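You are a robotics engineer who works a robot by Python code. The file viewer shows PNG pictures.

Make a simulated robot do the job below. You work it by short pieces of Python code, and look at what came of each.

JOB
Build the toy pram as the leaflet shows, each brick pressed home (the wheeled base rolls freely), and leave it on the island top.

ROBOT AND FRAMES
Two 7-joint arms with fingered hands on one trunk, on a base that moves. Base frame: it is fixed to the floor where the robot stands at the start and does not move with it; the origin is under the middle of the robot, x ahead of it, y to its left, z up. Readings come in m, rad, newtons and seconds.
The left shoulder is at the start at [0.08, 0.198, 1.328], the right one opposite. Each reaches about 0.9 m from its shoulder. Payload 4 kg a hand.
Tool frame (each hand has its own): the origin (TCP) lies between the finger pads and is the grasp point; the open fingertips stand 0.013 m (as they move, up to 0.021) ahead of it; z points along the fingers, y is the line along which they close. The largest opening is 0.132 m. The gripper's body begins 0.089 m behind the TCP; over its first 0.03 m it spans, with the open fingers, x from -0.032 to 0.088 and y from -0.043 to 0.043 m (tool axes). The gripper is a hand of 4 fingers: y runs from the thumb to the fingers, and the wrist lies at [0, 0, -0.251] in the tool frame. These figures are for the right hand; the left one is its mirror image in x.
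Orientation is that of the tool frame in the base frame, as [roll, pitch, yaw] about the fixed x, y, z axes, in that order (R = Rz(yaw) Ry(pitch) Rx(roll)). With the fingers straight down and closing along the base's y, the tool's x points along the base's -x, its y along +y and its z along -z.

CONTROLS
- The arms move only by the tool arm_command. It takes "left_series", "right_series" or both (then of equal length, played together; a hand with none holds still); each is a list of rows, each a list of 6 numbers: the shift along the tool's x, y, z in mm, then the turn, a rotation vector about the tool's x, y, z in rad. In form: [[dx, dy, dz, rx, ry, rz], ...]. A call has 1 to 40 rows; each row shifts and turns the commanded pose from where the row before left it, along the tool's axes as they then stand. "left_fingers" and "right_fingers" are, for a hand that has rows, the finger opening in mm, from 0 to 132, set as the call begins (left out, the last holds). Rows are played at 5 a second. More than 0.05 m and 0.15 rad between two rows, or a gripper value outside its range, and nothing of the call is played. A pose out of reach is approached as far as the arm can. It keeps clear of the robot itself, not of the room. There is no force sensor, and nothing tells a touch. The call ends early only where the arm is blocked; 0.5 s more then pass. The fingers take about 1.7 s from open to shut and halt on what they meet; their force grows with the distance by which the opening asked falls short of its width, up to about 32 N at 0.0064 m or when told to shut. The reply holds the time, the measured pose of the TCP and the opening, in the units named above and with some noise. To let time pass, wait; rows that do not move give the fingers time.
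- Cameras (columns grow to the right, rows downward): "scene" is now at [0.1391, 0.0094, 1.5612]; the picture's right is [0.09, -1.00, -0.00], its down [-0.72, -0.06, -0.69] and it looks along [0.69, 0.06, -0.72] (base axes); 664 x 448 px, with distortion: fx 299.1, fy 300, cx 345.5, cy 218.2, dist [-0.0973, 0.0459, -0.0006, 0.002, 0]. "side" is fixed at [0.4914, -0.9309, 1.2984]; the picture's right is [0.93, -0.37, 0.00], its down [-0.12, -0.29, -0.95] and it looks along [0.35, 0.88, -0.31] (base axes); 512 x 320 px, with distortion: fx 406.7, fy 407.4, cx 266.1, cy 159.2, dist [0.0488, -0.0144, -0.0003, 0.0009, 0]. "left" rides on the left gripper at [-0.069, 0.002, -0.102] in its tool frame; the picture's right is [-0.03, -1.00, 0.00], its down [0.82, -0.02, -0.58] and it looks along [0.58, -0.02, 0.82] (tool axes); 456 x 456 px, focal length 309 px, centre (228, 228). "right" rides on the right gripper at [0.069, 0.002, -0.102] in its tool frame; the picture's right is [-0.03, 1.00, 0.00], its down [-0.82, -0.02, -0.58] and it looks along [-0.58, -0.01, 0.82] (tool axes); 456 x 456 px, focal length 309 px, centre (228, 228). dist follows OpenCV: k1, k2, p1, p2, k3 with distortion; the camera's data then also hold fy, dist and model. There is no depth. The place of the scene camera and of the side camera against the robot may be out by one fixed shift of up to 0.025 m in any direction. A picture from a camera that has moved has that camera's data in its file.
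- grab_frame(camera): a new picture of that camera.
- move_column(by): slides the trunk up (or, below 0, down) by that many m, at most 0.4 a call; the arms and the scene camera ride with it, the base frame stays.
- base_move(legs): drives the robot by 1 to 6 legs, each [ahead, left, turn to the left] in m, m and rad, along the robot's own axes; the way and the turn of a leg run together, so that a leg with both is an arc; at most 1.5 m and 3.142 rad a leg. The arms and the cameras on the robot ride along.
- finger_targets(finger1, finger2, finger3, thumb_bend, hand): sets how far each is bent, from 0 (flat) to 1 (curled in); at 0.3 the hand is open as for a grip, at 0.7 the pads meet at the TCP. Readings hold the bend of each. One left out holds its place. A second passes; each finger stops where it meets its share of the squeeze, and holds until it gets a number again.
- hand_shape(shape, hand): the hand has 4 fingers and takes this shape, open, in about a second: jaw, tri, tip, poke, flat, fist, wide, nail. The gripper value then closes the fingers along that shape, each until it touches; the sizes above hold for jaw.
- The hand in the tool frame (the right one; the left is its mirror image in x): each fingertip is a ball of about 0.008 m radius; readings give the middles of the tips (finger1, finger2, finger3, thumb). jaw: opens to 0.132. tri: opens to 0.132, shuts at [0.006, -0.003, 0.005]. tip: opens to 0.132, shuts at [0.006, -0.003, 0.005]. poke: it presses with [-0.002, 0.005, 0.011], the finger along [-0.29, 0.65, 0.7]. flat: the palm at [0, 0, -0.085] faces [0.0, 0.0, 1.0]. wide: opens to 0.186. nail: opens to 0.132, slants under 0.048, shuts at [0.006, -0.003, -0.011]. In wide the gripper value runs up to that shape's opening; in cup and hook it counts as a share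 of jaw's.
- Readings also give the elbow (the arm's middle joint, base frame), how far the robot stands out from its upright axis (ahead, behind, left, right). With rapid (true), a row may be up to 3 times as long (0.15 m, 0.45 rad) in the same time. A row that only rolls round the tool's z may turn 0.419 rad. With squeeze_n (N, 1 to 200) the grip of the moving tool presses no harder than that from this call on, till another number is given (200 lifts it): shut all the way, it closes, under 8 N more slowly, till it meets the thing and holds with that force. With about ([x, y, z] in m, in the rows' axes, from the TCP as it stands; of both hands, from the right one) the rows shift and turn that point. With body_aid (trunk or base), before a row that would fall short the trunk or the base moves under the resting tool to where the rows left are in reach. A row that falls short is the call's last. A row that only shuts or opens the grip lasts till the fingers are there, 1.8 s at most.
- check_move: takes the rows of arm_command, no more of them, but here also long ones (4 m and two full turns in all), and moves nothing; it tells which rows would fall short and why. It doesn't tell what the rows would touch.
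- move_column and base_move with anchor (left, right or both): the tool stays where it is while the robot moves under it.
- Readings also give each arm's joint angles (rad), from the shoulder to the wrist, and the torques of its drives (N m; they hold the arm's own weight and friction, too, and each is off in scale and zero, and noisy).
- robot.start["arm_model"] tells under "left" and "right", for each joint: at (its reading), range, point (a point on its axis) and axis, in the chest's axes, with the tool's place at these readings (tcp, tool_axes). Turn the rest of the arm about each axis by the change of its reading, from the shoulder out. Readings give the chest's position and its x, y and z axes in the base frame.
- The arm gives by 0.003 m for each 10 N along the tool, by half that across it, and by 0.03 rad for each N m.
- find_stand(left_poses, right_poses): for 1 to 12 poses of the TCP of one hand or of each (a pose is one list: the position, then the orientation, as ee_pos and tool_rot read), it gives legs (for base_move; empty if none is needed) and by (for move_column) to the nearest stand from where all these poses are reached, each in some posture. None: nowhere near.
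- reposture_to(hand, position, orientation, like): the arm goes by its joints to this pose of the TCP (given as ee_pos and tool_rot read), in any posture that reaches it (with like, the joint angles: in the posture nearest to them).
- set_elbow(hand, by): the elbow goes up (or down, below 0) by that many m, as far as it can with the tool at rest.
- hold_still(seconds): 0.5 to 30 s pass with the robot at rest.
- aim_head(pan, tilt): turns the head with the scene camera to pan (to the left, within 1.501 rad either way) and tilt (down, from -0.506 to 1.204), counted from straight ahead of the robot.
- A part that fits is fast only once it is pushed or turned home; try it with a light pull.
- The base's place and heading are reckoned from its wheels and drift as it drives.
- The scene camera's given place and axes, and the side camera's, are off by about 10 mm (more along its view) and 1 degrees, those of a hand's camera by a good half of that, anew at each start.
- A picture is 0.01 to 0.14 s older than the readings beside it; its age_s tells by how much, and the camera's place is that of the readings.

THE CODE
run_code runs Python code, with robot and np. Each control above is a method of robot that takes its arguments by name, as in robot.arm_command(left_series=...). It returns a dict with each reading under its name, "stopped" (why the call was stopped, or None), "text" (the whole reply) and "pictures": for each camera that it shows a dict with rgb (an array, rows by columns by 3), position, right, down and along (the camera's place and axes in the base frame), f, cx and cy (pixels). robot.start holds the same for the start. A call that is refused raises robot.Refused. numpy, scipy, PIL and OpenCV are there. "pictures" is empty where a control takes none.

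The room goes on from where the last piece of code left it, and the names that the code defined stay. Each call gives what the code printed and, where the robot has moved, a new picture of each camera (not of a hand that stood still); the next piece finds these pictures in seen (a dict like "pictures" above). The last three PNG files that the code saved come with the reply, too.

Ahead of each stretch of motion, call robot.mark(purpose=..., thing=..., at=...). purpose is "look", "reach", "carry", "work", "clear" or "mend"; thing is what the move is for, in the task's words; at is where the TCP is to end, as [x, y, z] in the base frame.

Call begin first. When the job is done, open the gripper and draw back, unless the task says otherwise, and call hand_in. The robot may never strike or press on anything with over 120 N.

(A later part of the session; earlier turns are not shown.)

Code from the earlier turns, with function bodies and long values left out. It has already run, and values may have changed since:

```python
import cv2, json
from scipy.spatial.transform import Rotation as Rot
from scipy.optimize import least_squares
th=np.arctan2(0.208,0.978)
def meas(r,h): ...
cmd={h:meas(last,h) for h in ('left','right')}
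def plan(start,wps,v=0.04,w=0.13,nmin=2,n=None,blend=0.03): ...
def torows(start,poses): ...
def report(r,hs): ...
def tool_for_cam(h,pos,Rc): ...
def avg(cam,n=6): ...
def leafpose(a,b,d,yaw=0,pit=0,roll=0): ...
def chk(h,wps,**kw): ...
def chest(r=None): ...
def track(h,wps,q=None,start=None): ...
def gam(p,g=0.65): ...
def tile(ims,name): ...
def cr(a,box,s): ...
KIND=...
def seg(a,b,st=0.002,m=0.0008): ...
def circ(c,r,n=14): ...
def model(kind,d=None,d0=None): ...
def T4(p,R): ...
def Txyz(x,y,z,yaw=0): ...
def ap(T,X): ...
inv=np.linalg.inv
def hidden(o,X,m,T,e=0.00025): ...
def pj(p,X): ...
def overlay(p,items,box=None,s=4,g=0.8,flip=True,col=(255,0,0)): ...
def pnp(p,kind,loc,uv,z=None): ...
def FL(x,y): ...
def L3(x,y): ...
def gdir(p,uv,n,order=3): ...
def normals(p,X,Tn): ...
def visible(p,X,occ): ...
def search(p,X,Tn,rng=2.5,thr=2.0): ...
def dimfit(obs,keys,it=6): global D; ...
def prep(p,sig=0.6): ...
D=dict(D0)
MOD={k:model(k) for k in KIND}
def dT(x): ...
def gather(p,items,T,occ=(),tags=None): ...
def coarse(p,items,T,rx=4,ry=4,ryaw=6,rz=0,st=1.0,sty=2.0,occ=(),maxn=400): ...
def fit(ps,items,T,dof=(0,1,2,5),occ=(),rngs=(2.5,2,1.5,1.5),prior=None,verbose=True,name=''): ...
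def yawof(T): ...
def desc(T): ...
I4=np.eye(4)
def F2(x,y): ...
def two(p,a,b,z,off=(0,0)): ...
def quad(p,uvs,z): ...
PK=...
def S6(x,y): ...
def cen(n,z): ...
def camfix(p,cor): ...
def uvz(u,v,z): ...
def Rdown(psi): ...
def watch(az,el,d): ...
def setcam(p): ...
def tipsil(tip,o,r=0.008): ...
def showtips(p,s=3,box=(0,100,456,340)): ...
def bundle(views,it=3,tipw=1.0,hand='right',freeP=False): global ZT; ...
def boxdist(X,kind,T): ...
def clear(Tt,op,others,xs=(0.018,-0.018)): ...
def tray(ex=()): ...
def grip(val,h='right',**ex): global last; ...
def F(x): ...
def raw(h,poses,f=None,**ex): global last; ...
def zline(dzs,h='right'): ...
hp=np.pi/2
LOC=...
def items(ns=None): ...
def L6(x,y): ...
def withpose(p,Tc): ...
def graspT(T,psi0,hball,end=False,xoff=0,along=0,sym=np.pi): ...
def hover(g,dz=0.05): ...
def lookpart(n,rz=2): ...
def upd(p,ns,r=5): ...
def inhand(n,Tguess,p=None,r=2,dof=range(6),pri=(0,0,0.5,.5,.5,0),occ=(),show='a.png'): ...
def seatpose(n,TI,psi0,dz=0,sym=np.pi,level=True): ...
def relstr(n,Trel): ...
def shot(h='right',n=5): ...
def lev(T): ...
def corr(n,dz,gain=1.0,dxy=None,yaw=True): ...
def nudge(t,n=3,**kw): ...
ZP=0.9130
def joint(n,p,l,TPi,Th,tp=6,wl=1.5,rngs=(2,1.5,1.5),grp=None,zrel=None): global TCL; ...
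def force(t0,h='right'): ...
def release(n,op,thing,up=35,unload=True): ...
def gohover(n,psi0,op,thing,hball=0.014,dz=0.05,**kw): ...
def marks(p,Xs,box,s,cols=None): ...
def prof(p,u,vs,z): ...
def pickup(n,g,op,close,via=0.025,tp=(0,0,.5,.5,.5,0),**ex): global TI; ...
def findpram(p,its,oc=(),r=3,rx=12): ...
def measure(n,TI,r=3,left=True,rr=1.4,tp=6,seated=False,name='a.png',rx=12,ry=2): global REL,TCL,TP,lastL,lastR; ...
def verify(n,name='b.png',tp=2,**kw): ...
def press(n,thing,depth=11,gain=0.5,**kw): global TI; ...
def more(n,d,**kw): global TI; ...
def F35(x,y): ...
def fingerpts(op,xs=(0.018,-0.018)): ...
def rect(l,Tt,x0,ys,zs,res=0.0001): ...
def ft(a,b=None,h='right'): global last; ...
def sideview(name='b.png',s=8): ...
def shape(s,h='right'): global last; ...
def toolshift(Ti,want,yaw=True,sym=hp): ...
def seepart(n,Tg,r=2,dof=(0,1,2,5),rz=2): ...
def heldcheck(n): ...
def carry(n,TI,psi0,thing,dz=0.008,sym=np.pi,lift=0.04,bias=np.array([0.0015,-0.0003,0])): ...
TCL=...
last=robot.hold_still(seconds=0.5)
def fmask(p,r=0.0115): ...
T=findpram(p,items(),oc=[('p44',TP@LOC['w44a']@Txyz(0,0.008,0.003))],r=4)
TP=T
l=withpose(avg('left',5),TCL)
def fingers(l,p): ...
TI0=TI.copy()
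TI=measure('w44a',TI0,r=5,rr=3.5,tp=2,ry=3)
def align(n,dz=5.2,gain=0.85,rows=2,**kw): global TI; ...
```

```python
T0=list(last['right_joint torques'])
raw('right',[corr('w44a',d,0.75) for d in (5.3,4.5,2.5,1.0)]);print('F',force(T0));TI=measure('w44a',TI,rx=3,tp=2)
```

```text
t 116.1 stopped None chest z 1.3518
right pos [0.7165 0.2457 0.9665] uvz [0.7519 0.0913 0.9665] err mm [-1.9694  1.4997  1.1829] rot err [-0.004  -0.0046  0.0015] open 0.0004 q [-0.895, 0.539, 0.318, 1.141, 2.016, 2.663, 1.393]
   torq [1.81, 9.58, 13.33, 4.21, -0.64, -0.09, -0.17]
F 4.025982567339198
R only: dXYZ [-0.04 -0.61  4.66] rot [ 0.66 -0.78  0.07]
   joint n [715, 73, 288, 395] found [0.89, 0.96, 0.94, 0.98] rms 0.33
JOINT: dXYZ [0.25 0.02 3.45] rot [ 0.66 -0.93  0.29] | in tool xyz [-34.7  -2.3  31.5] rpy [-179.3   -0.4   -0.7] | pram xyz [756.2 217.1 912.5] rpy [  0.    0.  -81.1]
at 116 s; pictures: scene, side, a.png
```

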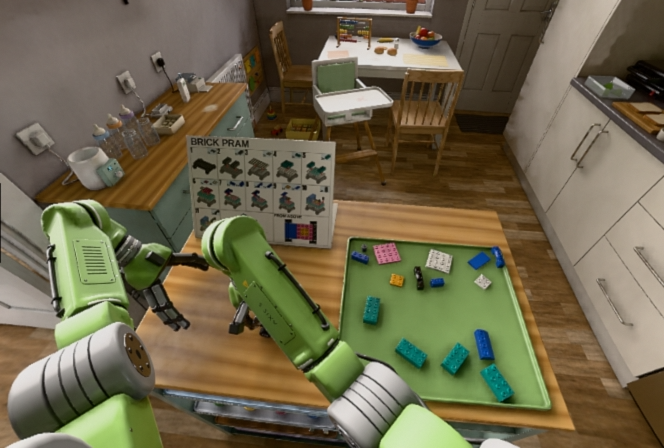

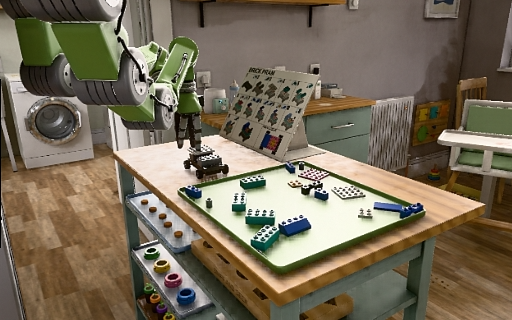

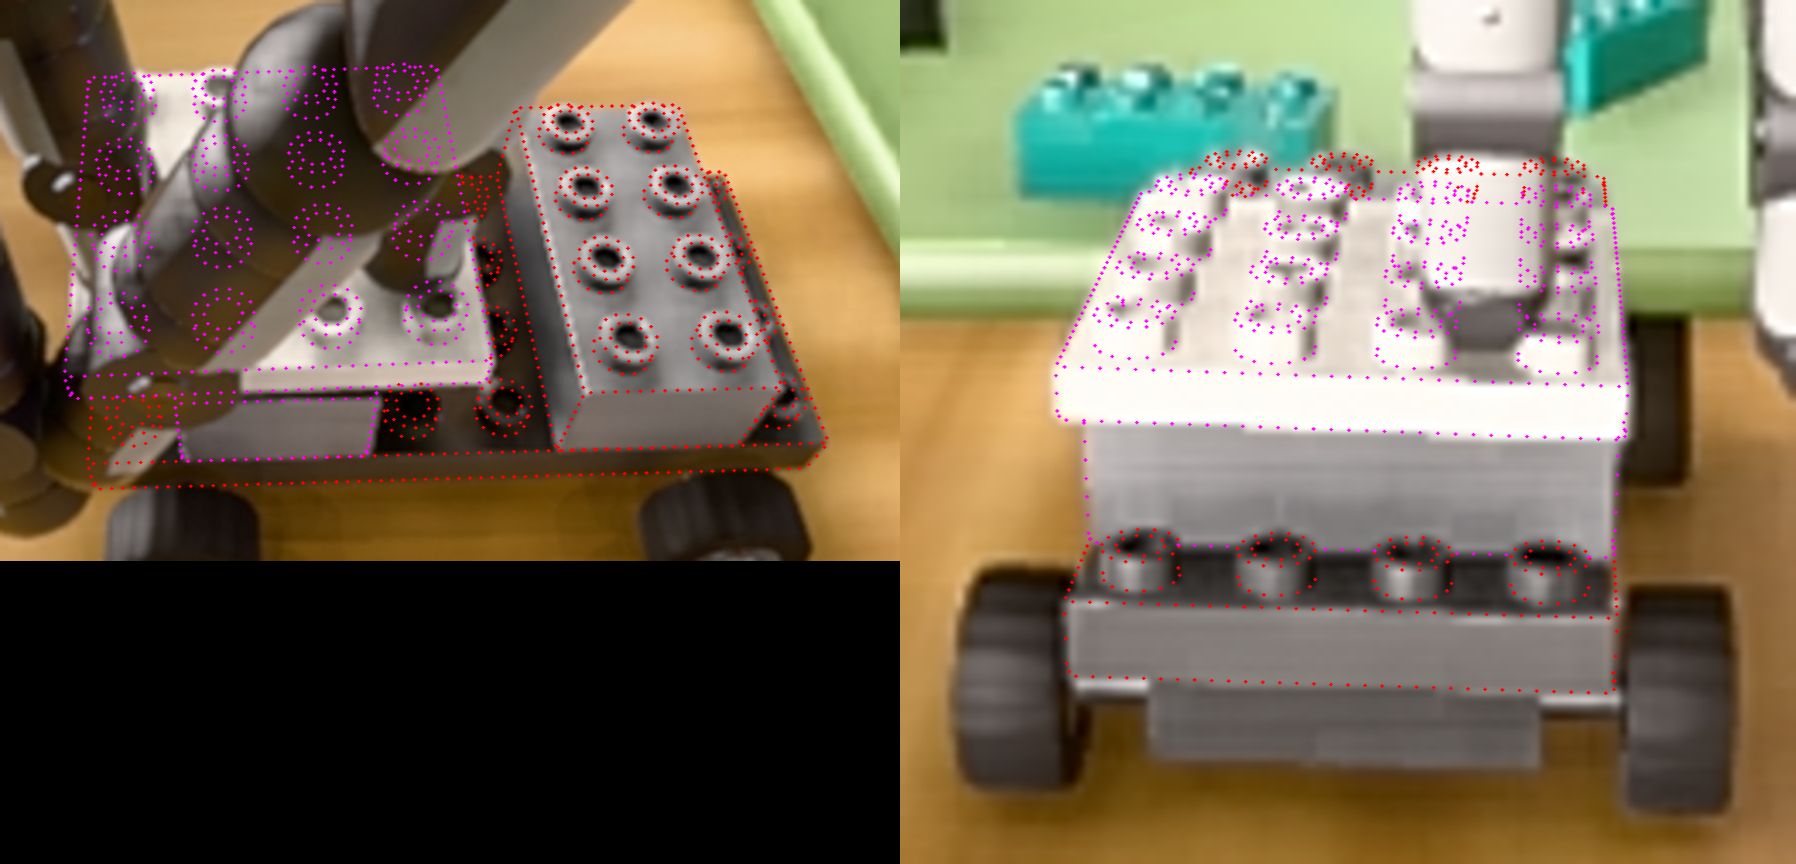

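```python
robot.mark(purpose='work',thing='white 4x4 plate (step 3)',at=F(corr('w44a',0)[0]))
more('w44a',11,tp=1,rr=2.1)
```

```text
t 117.5 stopped None chest z 1.352
right pos [0.7151 0.2464 0.9639] uvz [0.7507 0.0923 0.9639] err mm [-3.3694  2.1997  9.5829] rot err [ 0.0048 -0.0145 -0.0015] open 0.0004 q [-0.897, 0.55, 0.288, 1.155, 2.049, 2.621, 1.433]
   torq [1.93, 4.54, 3.84, 0.01, -0.54, -0.59, -0.2]
F 18.319578182010805 [[0.0181, 0.0305, 0.0164], [-0.0179, 0.0188, 0.0162], [-0.0171, -0.0217, 0.0163], [0.0181, 0.0216, 0.0034]]
R only: dXYZ [-0.05 -1.13  3.26] rot [ 2.   -0.47 -0.5 ]
   joint n [702, 75, 313, 396] found [0.9, 0.96, 0.94, 0.96] rms 0.34
JOINT: dXYZ [0.35 0.04 1.74] rot [ 2.74 -0.73 -0.22] | in tool xyz [-34.8  -2.4  30.8] rpy [-179.1   -1.9   -0.5] | pram xyz [755.3 218.  912.6] rpy [  0.    0.  -80.9]
at 118 s; pictures: scene, side, b.png
```

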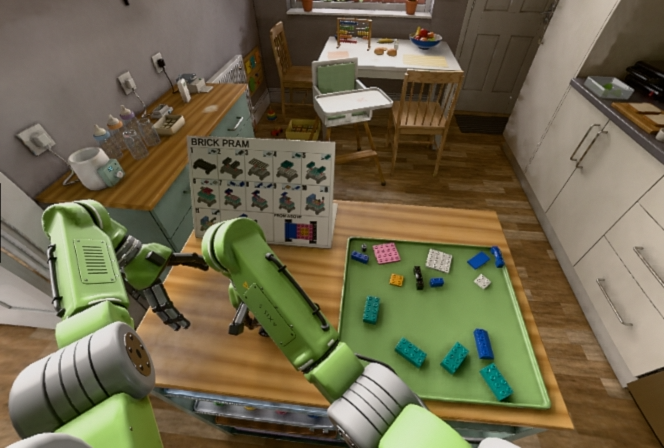

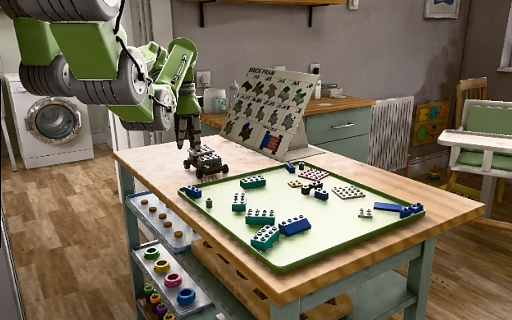

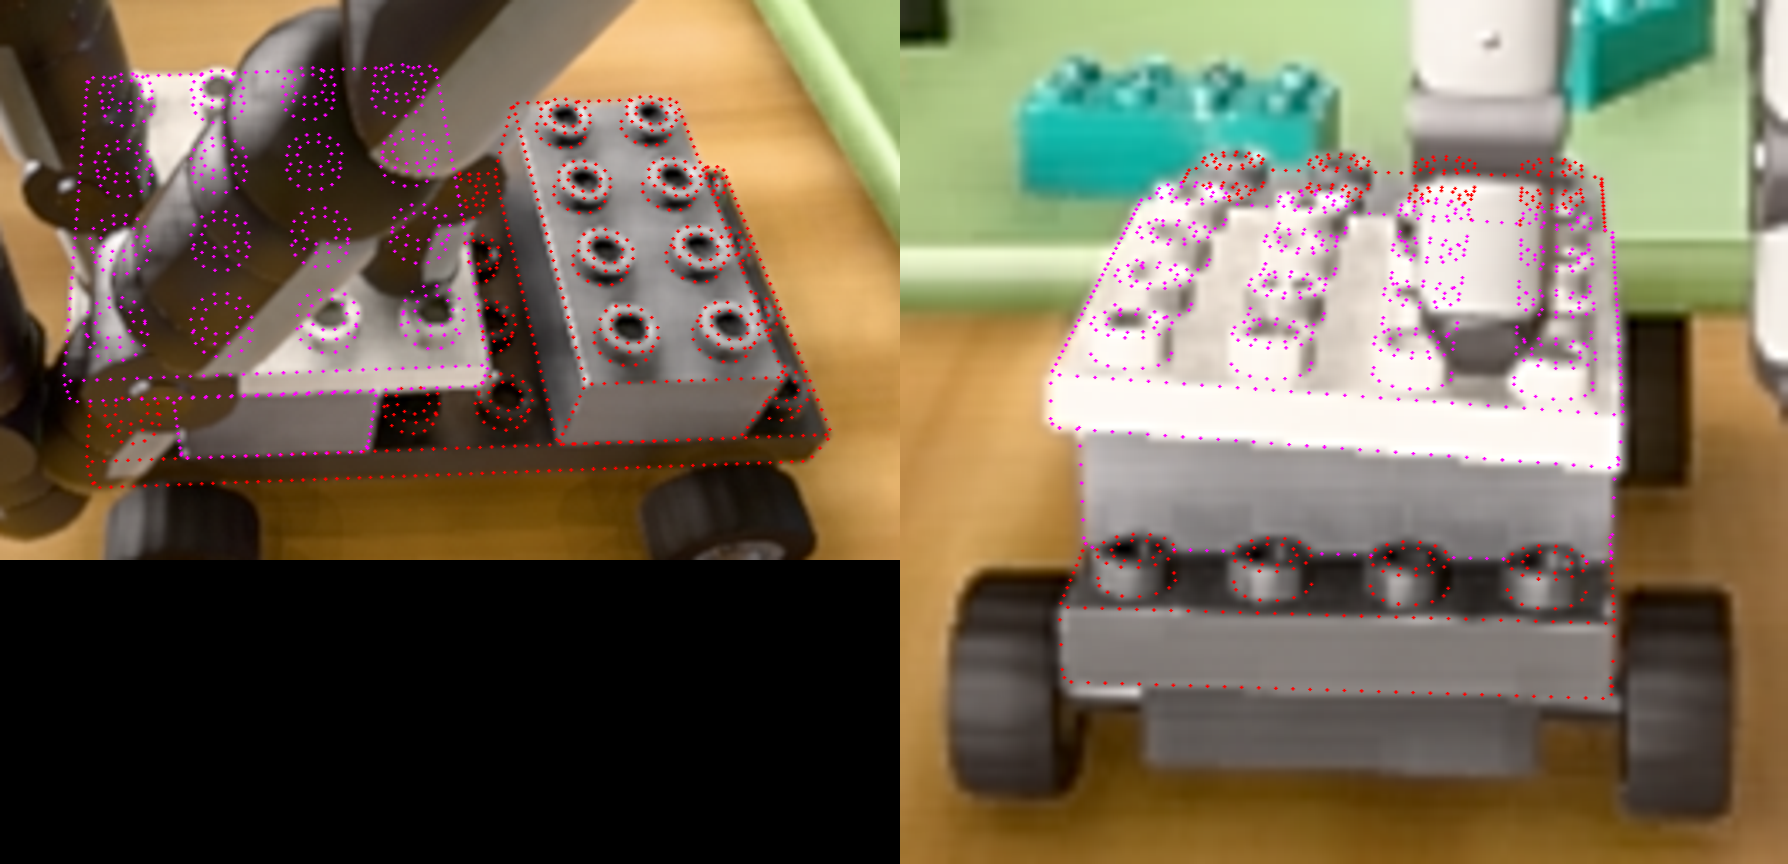

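```python
robot.mark(purpose='work',thing='white 4x4 plate (step 3)',at=F(ap(TP@LOC['w44a'],np.array([0,0,0.0207]))))
raw('right',zline([5,9]));shape('jaw')
verify('w44a',tp=1,name='a.png')
def presspose(n,psi0,dxy=(0,0),h=0.0143,rel=None):
    c=ap(TP,LOC[n][:3,3]+[dxy[0]*1e-3,dxy[1]*1e-3,MOD[PK[n]]['h']+h]);ps=yawof(TP)-th;ps+=hp*round((psi0-ps)/hp)
    return c+[0.0015,-0.0007,0],Rdown(ps)
t=presspose('w44a',0,(0,3));t=(t[0]+[0,0,0.012],t[1]);print(t[0]-cmd['right'][0])
P=plan(cmd['right'],[t],n=6);raw('right',P+[P[-1]],f=0);print(last['right_fingertips'])
T0=list(last['right_joint torques'])
raw('right',zline([-4,-8,-12,-16,-20,-24,-27]));print('F',force(T0),last['right_fingertips'])
verify('w44a',tp=1)
```

```text
t 118.4 stopped None chest z 1.3518
right pos [0.7169 0.2456 0.9656] uvz [0.7523 0.0911 0.9656] err mm [-1.5694  1.3997  2.2829] rot err [-0.0001 -0.0031 -0.0005] open 0.0004 q [-0.895, 0.541, 0.307, 1.15, 2.032, 2.649, 1.407]
   torq [1.81, 9.97, 13.78, 4.17, -0.64, -0.01, -0.15]
t 119.5 None jaw [[0.0183, 0.0724, 0.0057], [-0.0178, 0.0723, 0.0062], [-0.0186, -0.0714, 0.0057], [0.018, -0.071, 0.0067]] [0.31, 0.31, 0.32, 0.32] 0.1242 z 0.9619
R only: dXYZ [ 1.41 -1.63  0.24] rot [-0.89 -0.06 -0.38]
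   joint n [510, 676, 322, 324] found [0.47, 0.42, 0.75, 0.81] rms 0.32
JOINT: dXYZ [ 1.11 -2.69  1.04] rot [-0.96 -0.68 -0.32] | in tool xyz [-35.1  -8.9  28.8] rpy [-179.5    0.9   -0.6] | pram xyz [760.5 210.5 912.9] rpy [  0.    0.  -80.8]
[ 0.0414 -0.0023  0.0015]
t 121.9 stopped None chest z 1.3511
right pos [0.7576 0.2424 0.9628] uvz [0.7915 0.0795 0.9628] err mm [-2.2784  0.5339 -1.9711] rot err [-0.0055 -0.0009 -0.0043] open 0.0934 q [-0.826, 0.634, 0.241, 1.082, 2.107, 2.56, 1.401]
   torq [0.51, 12.19, 15.03, 5.0, -0.28, -0.16, -0.26]
[[0.0175, 0.0513, 0.0052], [-0.0185, 0.0541, 0.005], [-0.0181, -0.0542, 0.0051], [0.0175, -0.0545, 0.0048]]
t 124.1 stopped None chest z 1.351
right pos [0.7586 0.2397 0.9369] uvz [0.7919 0.0766 0.9369] err mm [-1.2784 -2.1661 -0.8711] rot err [-0.0057  0.0001  0.0027] open 0.0359 q [-0.824, 0.637, 0.169, 1.087, 2.201, 2.436, 1.489]
   torq [0.4, 11.74, 14.82, 5.11, 0.06, 0.36, -0.02]
F 0.5219053695368376 [[0.018, 0.02, 0.0054], [-0.0183, 0.0277, 0.0062], [-0.0177, -0.0318, 0.0065], [0.0173, -0.0258, 0.0053]]
R only: dXYZ [-1.34  1.6   1.96] rot [ 0.61 -1.4   1.53]
   joint n [482, 452, 376, 135] found [0.4, 0.48, 0.69, 0.79] rms 0.29
JOINT: dXYZ [-2.2   1.91  2.54] rot [ 1.06 -1.6   1.17] | in tool xyz [-2.1  5.6  1.4] rpy [-178.7   -1.1    0.1] | pram xyz [762.7 211.4 913.8] rpy [  0.    0.  -81.9]
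at 127 s; pictures: scene, right, side, a.png, b.png
```

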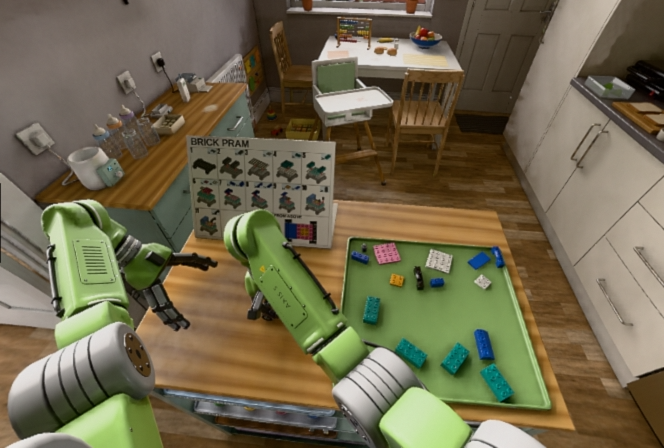

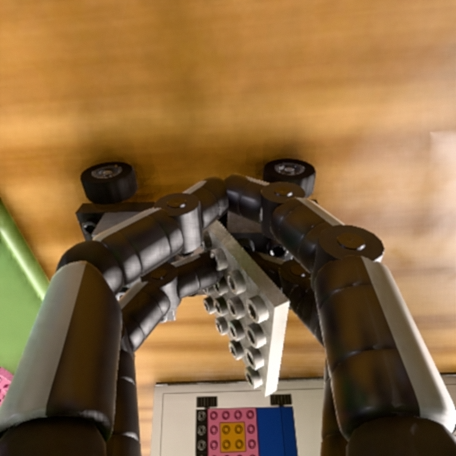

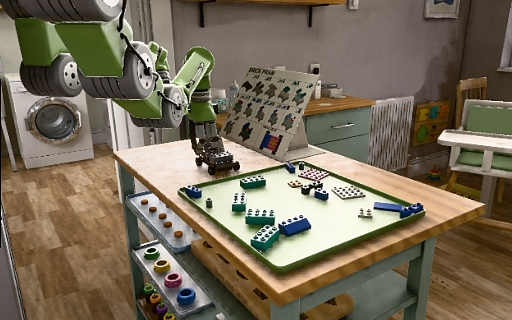

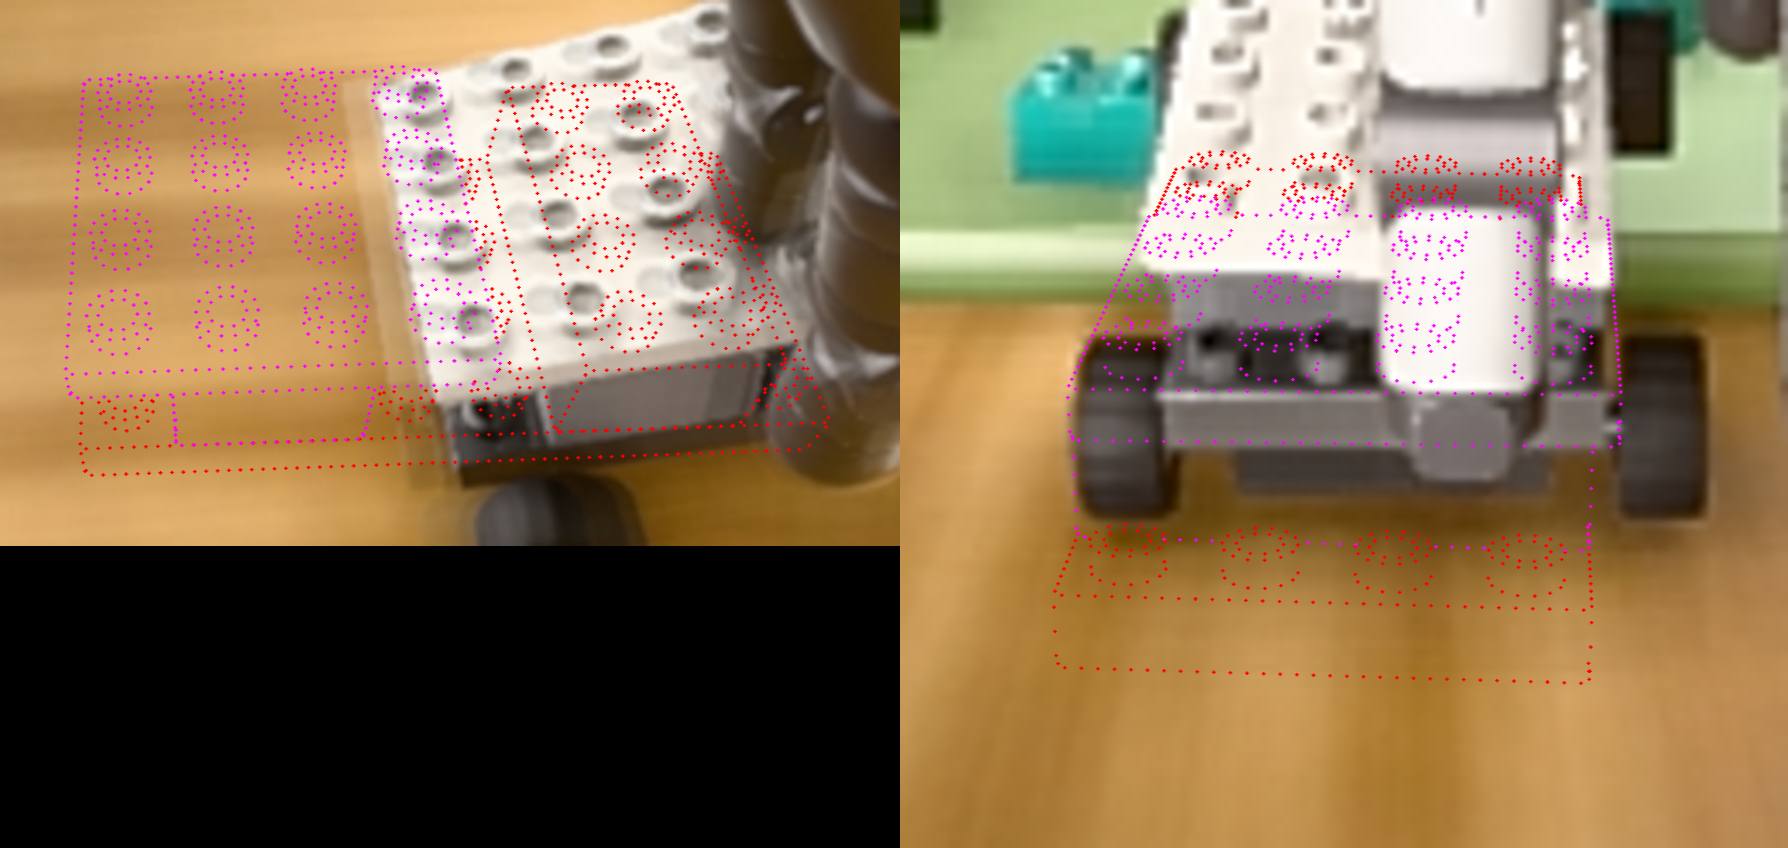

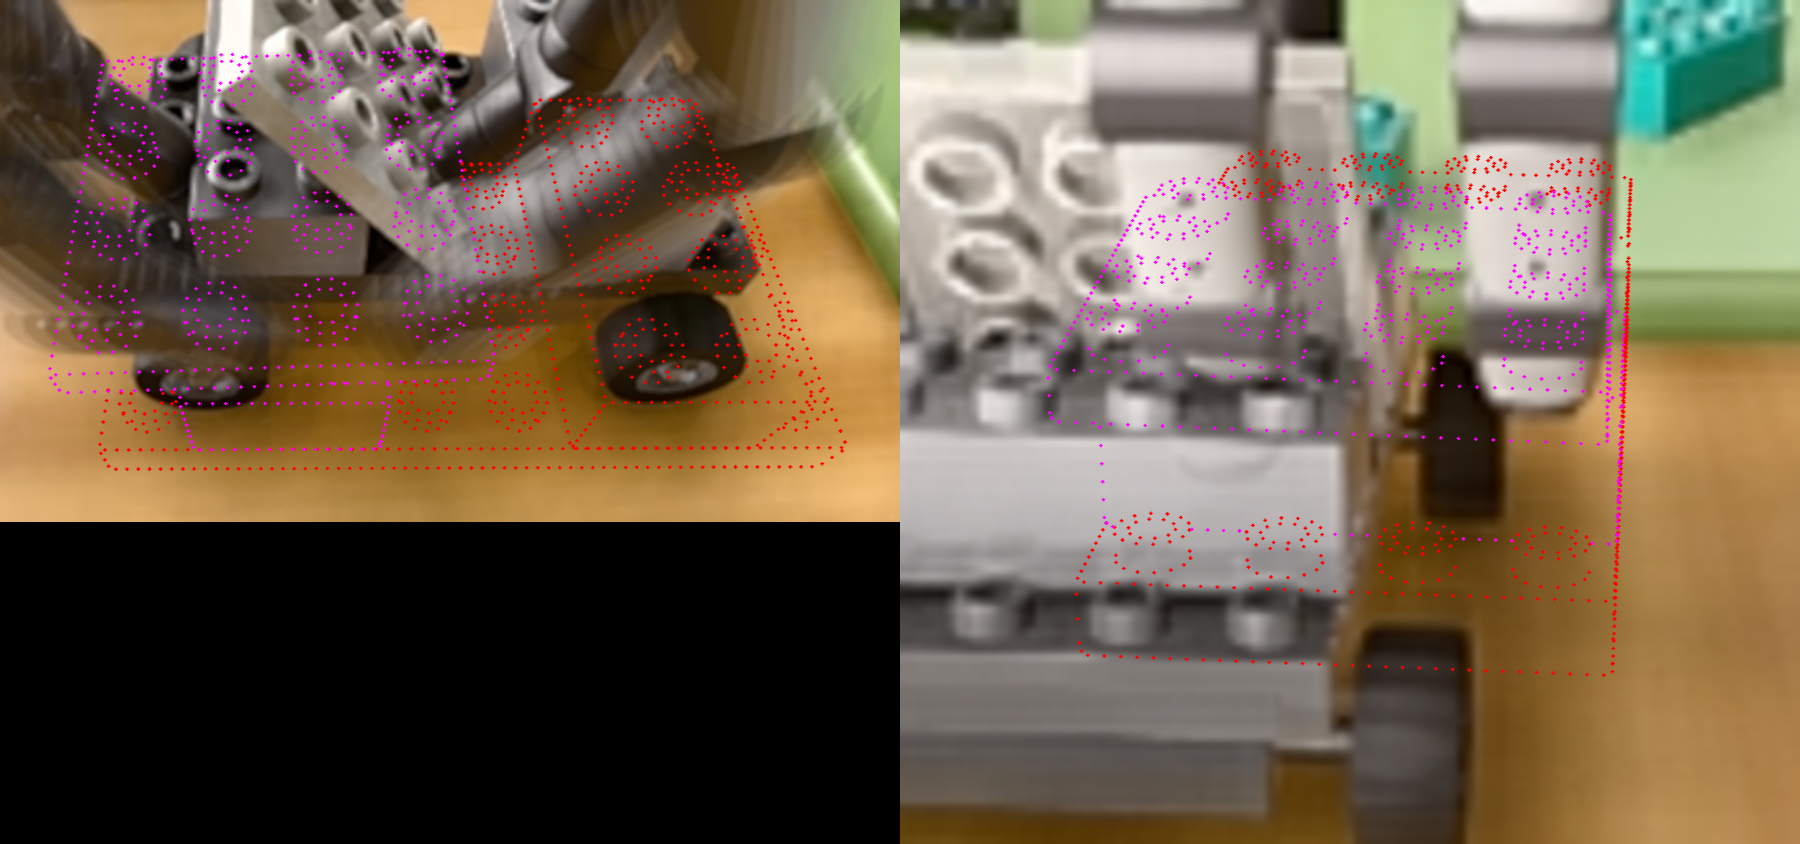

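```python
import inspect
from PIL import Image
pics={}
for c in ['right','left','scene','side']:
    r=robot.grab_frame(camera=c)
    pics[c]=r['pictures'][c]
print(r['text'])
Image.fromarray(pics['right']['rgb']).resize((912,912),Image.BICUBIC).save('r.png')
Image.fromarray(pics['left']['rgb']).resize((912,912),Image.BICUBIC).save('l.png')
Image.fromarray(pics['side']['rgb']).resize((1024,640),Image.BICUBIC).save('s.png')
```

```text
taken
at 130 s; pictures: r.png, l.png, s.png
```

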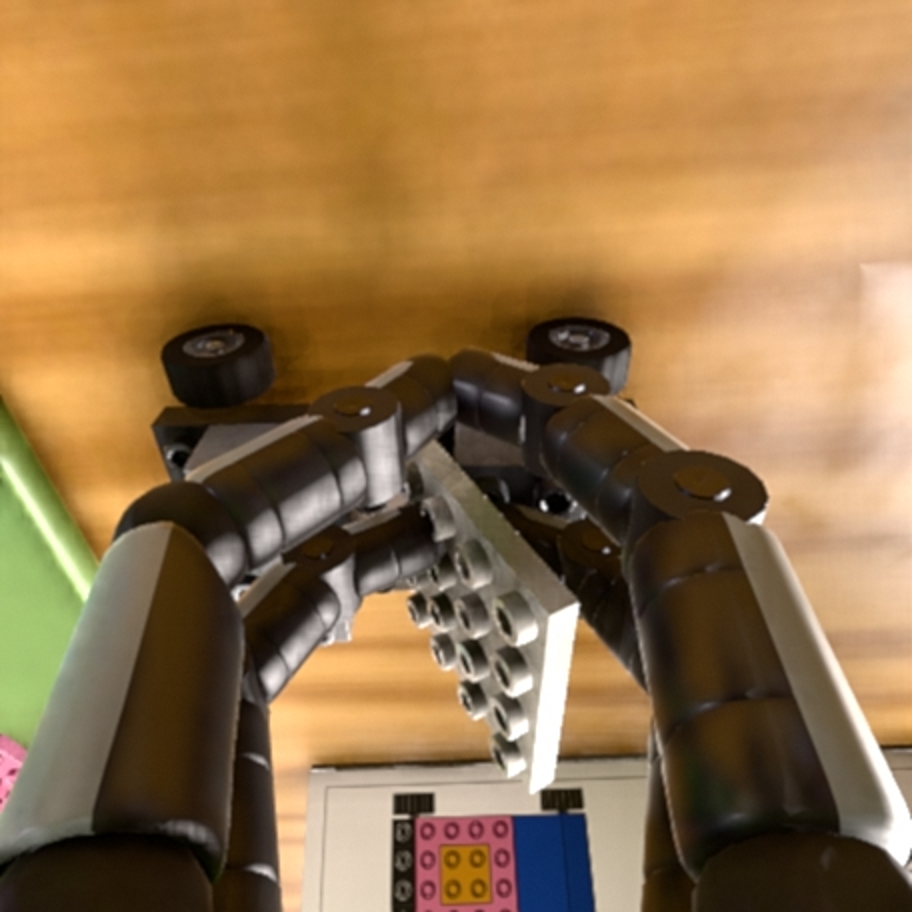

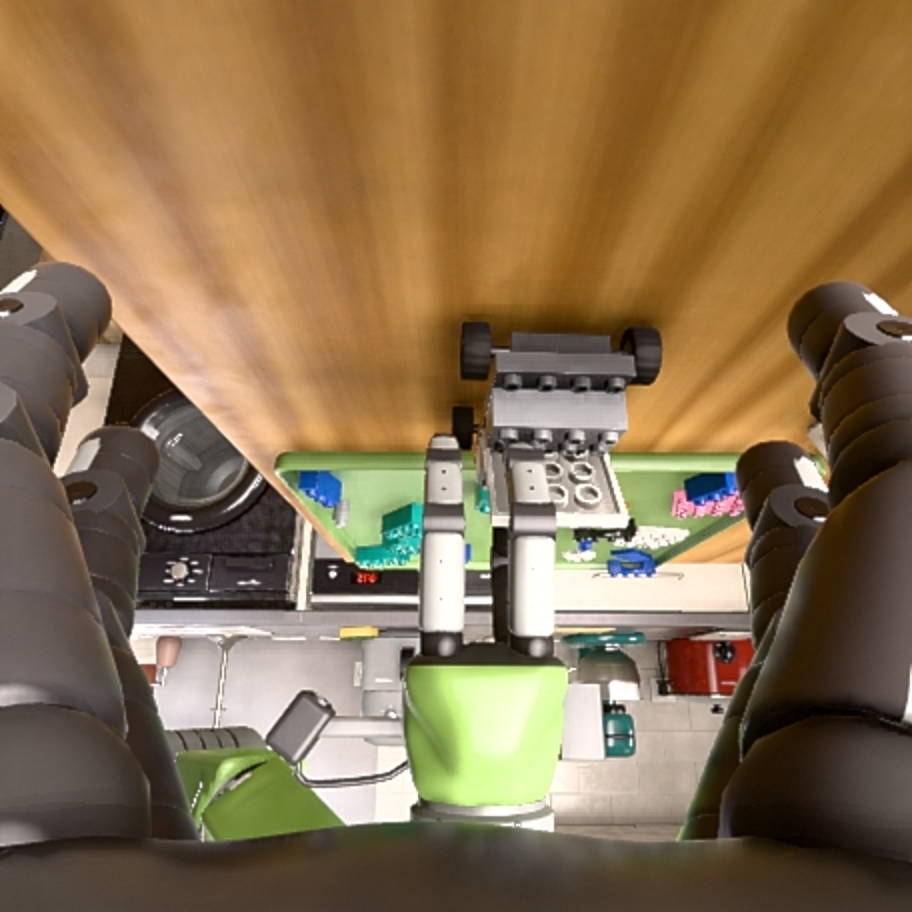

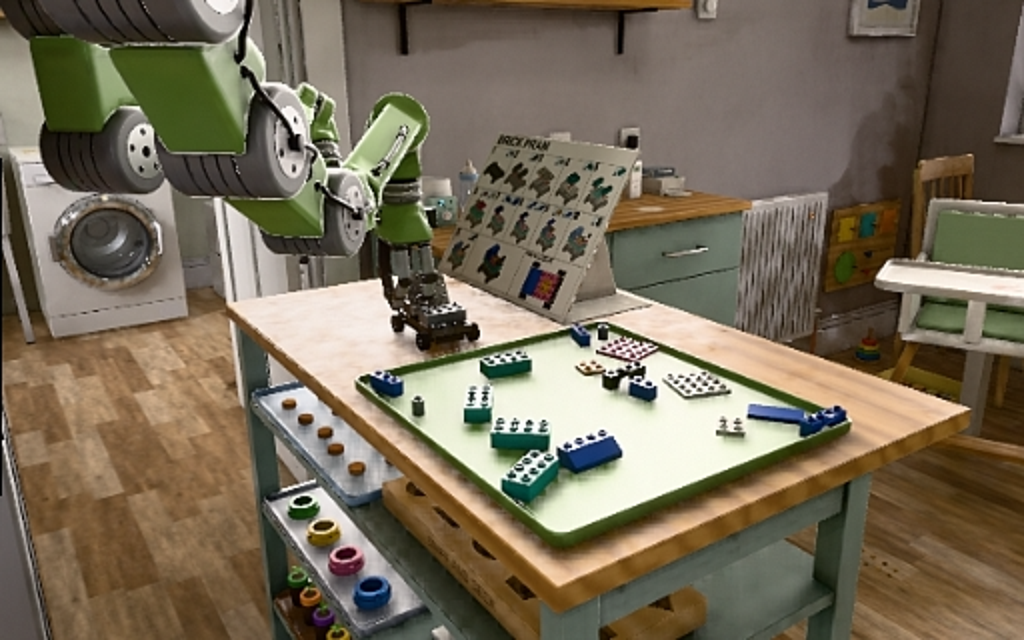

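```python
last=robot.grab_frame(camera='right') if False else last
print({k:last[k] for k in last if k.startswith('right_')})
print({k:last[k] for k in last if k.startswith('left_')})
p=shot();l=avg('left')
cr(gam(p,.6),(60,140,340,410),3.6).rotate(180).save('a.png')
cr(gam(l,.6),(200,150,340,290),7).rotate(180).save('b.png')
print(cmd)
```

```text
{'right_ee_pos': [0.7586, 0.2397, 0.9369], 'right_tool_rot': [-3.136, -0.001, -2.978], 'right_opening': 0.0359, 'right_shape': 'jaw', 'right_bend': [0.62, 0.58, 0.56, 0.59], 'right_fingertips': [[0.018, 0.02, 0.0054], [-0.0183, 0.0277, 0.0062], [-0.0177, -0.0318, 0.0065], [0.0173, -0.0258, 0.0053]], 'right_joint angles': [-0.824, 0.637, 0.169, 1.087, 2.201, 2.436, 1.489], 'right_joint torques': [0.4, 11.74, 14.82, 5.11, 0.06, 0.36, -0.02], 'right_elbow': [0.5997, -0.0171, 1.1285]}
{'left_ee_pos': [0.7087, 0.4153, 0.9899], 'left_tool_rot': [-3.125, -0.606, -1.389], 'left_opening': 0.1318, 'left_shape': 'jaw', 'left_bend': [0.3, 0.3, 0.3, 0.3], 'left_fingertips': [[-0.0185, 0.0738, 0.0051], [0.0182, 0.0743, 0.005], [0.0187, -0.074, 0.0053], [-0.0182, -0.0743, 0.0053]], 'left_joint angles': [0.745, 0.033, 1.443, 0.197, 2.381, 2.82, -1.866], 'left_joint torques': [-0.01, 9.23, 9.73, 8.01, 0.41, 0.54, 0.06], 'left_elbow': [0.4935, 0.3017, 1.2032]}
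{'left': (array([0.7085, 0.4145, 0.9904]), array([[ 0.1468, -0.9819,  0.1199],
       [-0.8101, -0.1889, -0.5551],
       [ 0.5677, -0.0156, -0.8231]])), 'right': (array([0.7599, 0.2419, 0.9378]), array([[-0.9871, -0.1602,  0.    ],
       [-0.1602,  0.9871,  0.    ],
       [ 0.    ,  0.    , -1.    ]]))}
at 134 s; pictures: a.png, b.png
```

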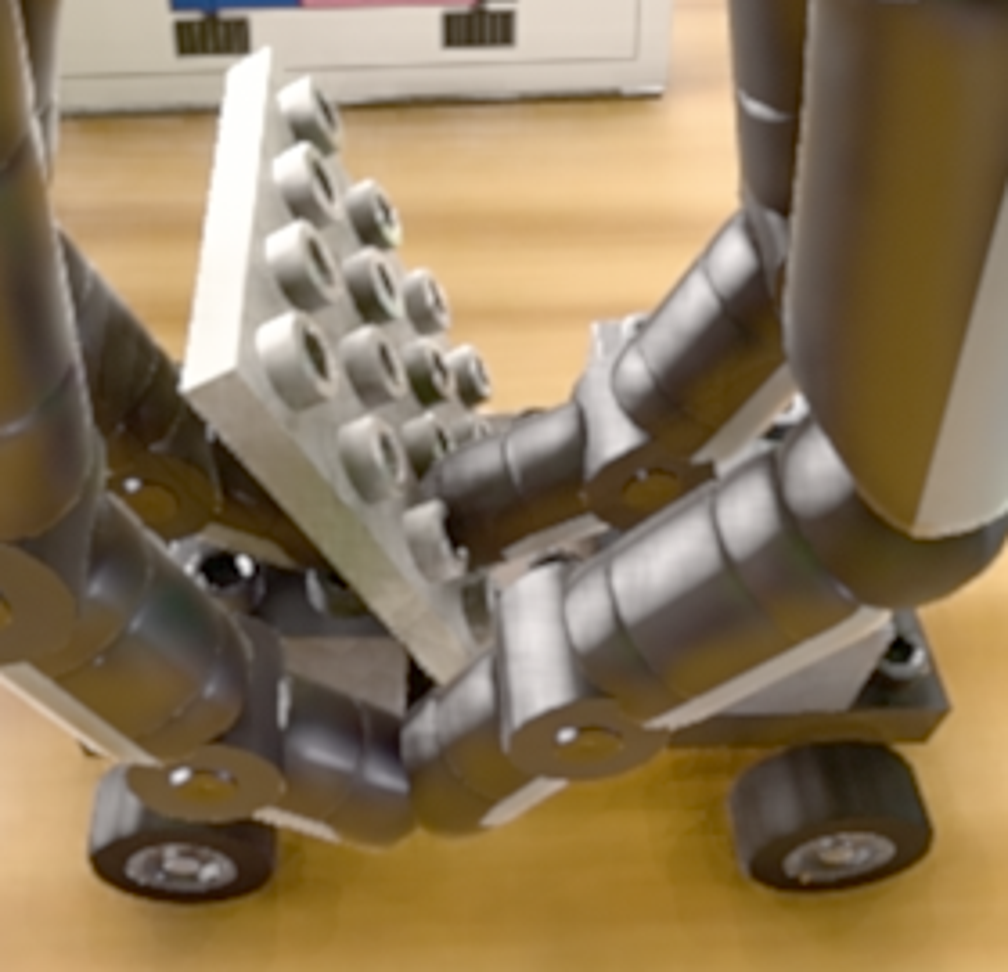

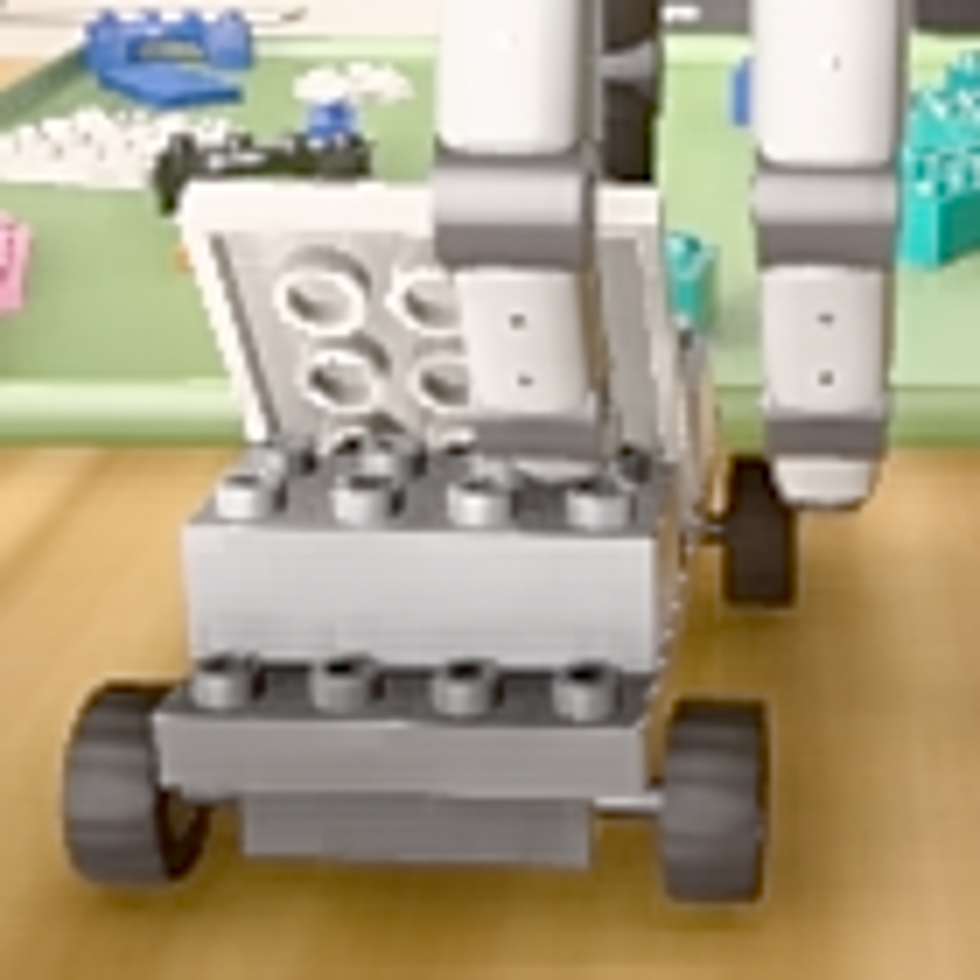

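```python
last=robot.hold_still(seconds=0.5)
print({k:last[k] for k in last if k.startswith('right_')})
p=shot();fmask(p)
def o2(X,Y): return (340-X/3.6-.5,410-Y/3.6-.5)
hs=D['hs'];print(D,KIND[PK['w44a']],KIND[PK['base']])
a=31.9;H=6.4
pts=[((-a,-a,0),(184,388)),((-a,-a,H),(238,368)),((-a,a,0),(229,70)),((-a,a,H),(269,46)),
((-24,-24,H+3.5),(318,353)),((-24,-8,H+3.5),(320,262)),((-24,8,H+3.5),(320,180)),((-24,24,H+3.5),(322,112)),
((-8,-24,H+3.5),(385,452)),((-8,-8,H+3.5),(385,363)),((-8,8,H+3.5),(382,283)),((-8,24,H+3.5),(382,210)),((8,8,H+3.5),(438,368)),((8,24,H+3.5),(436,297)),((24,24,H+3.5),(478,372))]
X=np.array([q[0] for q in pts])*1e-3;uv=np.array([o2(*q[1]) for q in pts])
T0_=Txyz(0.775,0.24,0.955,th-hp)@T4([0,0,0],Rot.from_euler('y',0.9).as_matrix())
r=least_squares(lambda x:(pj(p,ap(T0_@dT(x),X))-uv).ravel(),np.zeros(6));Tw=T0_@dT(r.x);print(desc(Tw),np.sqrt(2*r.cost/len(X)))
Tw=fit(p,[(PK['w44a'],I4)],Tw,dof=range(6),name='plate')
print('in tool',desc(inv(p['tool'])@Tw))
# pram from the left picture
l=avg('left');Tl=T4(l['position'],np.c_[l['right'],l['down'],l['along']])@dT([1.3,6.8,-3.05,-0.82,0.13,-0.03]);withpose(l,Tl)
def o3(X,Y): return (340-X/7-.5,290-Y/7-.5)
pts=[((-63.9,31.9,0),(156,716)),((-63.9,-31.9,0),(645,724)),((-47.9,31.9,19.2),(186,526)),((-47.9,-31.9,19.2),(655,535)),((-47.9,31.9,0),(190,662)),((-47.9,-31.9,0),(651,672)),((-56,24,3.5),(226,668)),((-56,-24,3.5),(585,675))]
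X=np.array([q[0] for q in pts])*1e-3;uv=np.array([o3(*q[1]) for q in pts])
T0_=Txyz(0.775,0.24,ZP,th-hp)
r=least_squares(lambda x:(pj(l,ap(T0_@dT([x[0],x[1],x[2],0,0,x[3]]),X))-uv).ravel(),np.zeros(4));x=r.x;Tl_=T0_@dT([x[0],x[1],x[2],0,0,x[3]]);print('pram left',desc(Tl_),np.sqrt(2*r.cost/len(X)))
Tl_=fit(l,items(),Tl_,name='pram left',occ=[(PK['w44a'],Tw)])
Tr=lev(Tl_);Tr[2,3]=ZP
Tr=coarse(p,items(),Tr,8,8,4,0,1,1,[(PK['w44a'],Tw)]);Tr=fit(p,items(),Tr,occ=[(PK['w44a'],Tw)],name='pram right',prior=(0,0,1.5,0,0,0))
print('plate in pram',desc(inv(Tr)@Tw));print('tool in pram',desc(inv(Tr)@p['tool']))
tile([overlay(p,[(k_,Tr@L) for k_,L in items()]+[(PK['w44a'],Tw)],s=None),overlay(l,[(k_,Tl_@L) for k_,L in items()]+[(PK['w44a'],Tl_@inv(Tr)@Tw)],s=None)],'a.png')
```

```text
{'right_ee_pos': [0.7581, 0.2409, 0.9408], 'right_tool_rot': [-3.139, 0.003, -2.978], 'right_opening': 0.0075, 'right_shape': 'jaw', 'right_bend': [0.72, 0.71, 0.7, 0.71], 'right_fingertips': [[0.0182, 0.0026, 0.0044], [-0.0179, 0.01, 0.0008], [-0.0178, -0.0108, -0.0002], [0.0184, -0.0053, 0.0049]], 'right_joint angles': [-0.824, 0.641, 0.173, 1.087, 2.197, 2.442, 1.487], 'right_joint torques': [1.72, 9.54, 12.14, 4.06, -0.57, -0.35, -0.09], 'right_elbow': [0.5994, -0.0171, 1.1269]}
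{'P': 0.016, 'H': 0.0192, 'Hp': 0.0064, 'rs': 0.00455, 'rh': 0.00285, 'hs': 0.0037, 'gap': 0.0003, 'Hb': 0.0096, 'lip': 0.0034, 'ah': 0.012} (4, 4, 'Hp') (8, 4, 'Hb')
xyz [793.3 252.  945. ] rpy [ -1.5  61.5 -82.2] 0.7223530343327534
plate xyz [791.8 252.  946.1] rpy [ -1.7  62.3 -82.9] n 513 rms 0.59 found 0.97
in tool xyz [-35.1   5.5  -5.2] rpy [177.9 -62.4 -87.4]
pram left xyz [797.5 229.2 912.8] rpy [  0.    0.  -80.4] 0.6949704918702388
pram left xyz [795.8 232.  914.1] rpy [  0.    0.  -81.1] n 784 rms 0.61 found 0.95
pram right xyz [797.1 229.1 912.1] rpy [  0.    0.  -81.1] n 106 rms 0.37 found 0.66
plate in pram xyz [-23.5  -1.7  34. ] rpy [-1.7 62.3 -1.8]
tool in pram xyz [-17.7 -36.7  28.7] rpy [-179.9    0.2  -89.5]
at 139 s; pictures: scene, side, a.png
```

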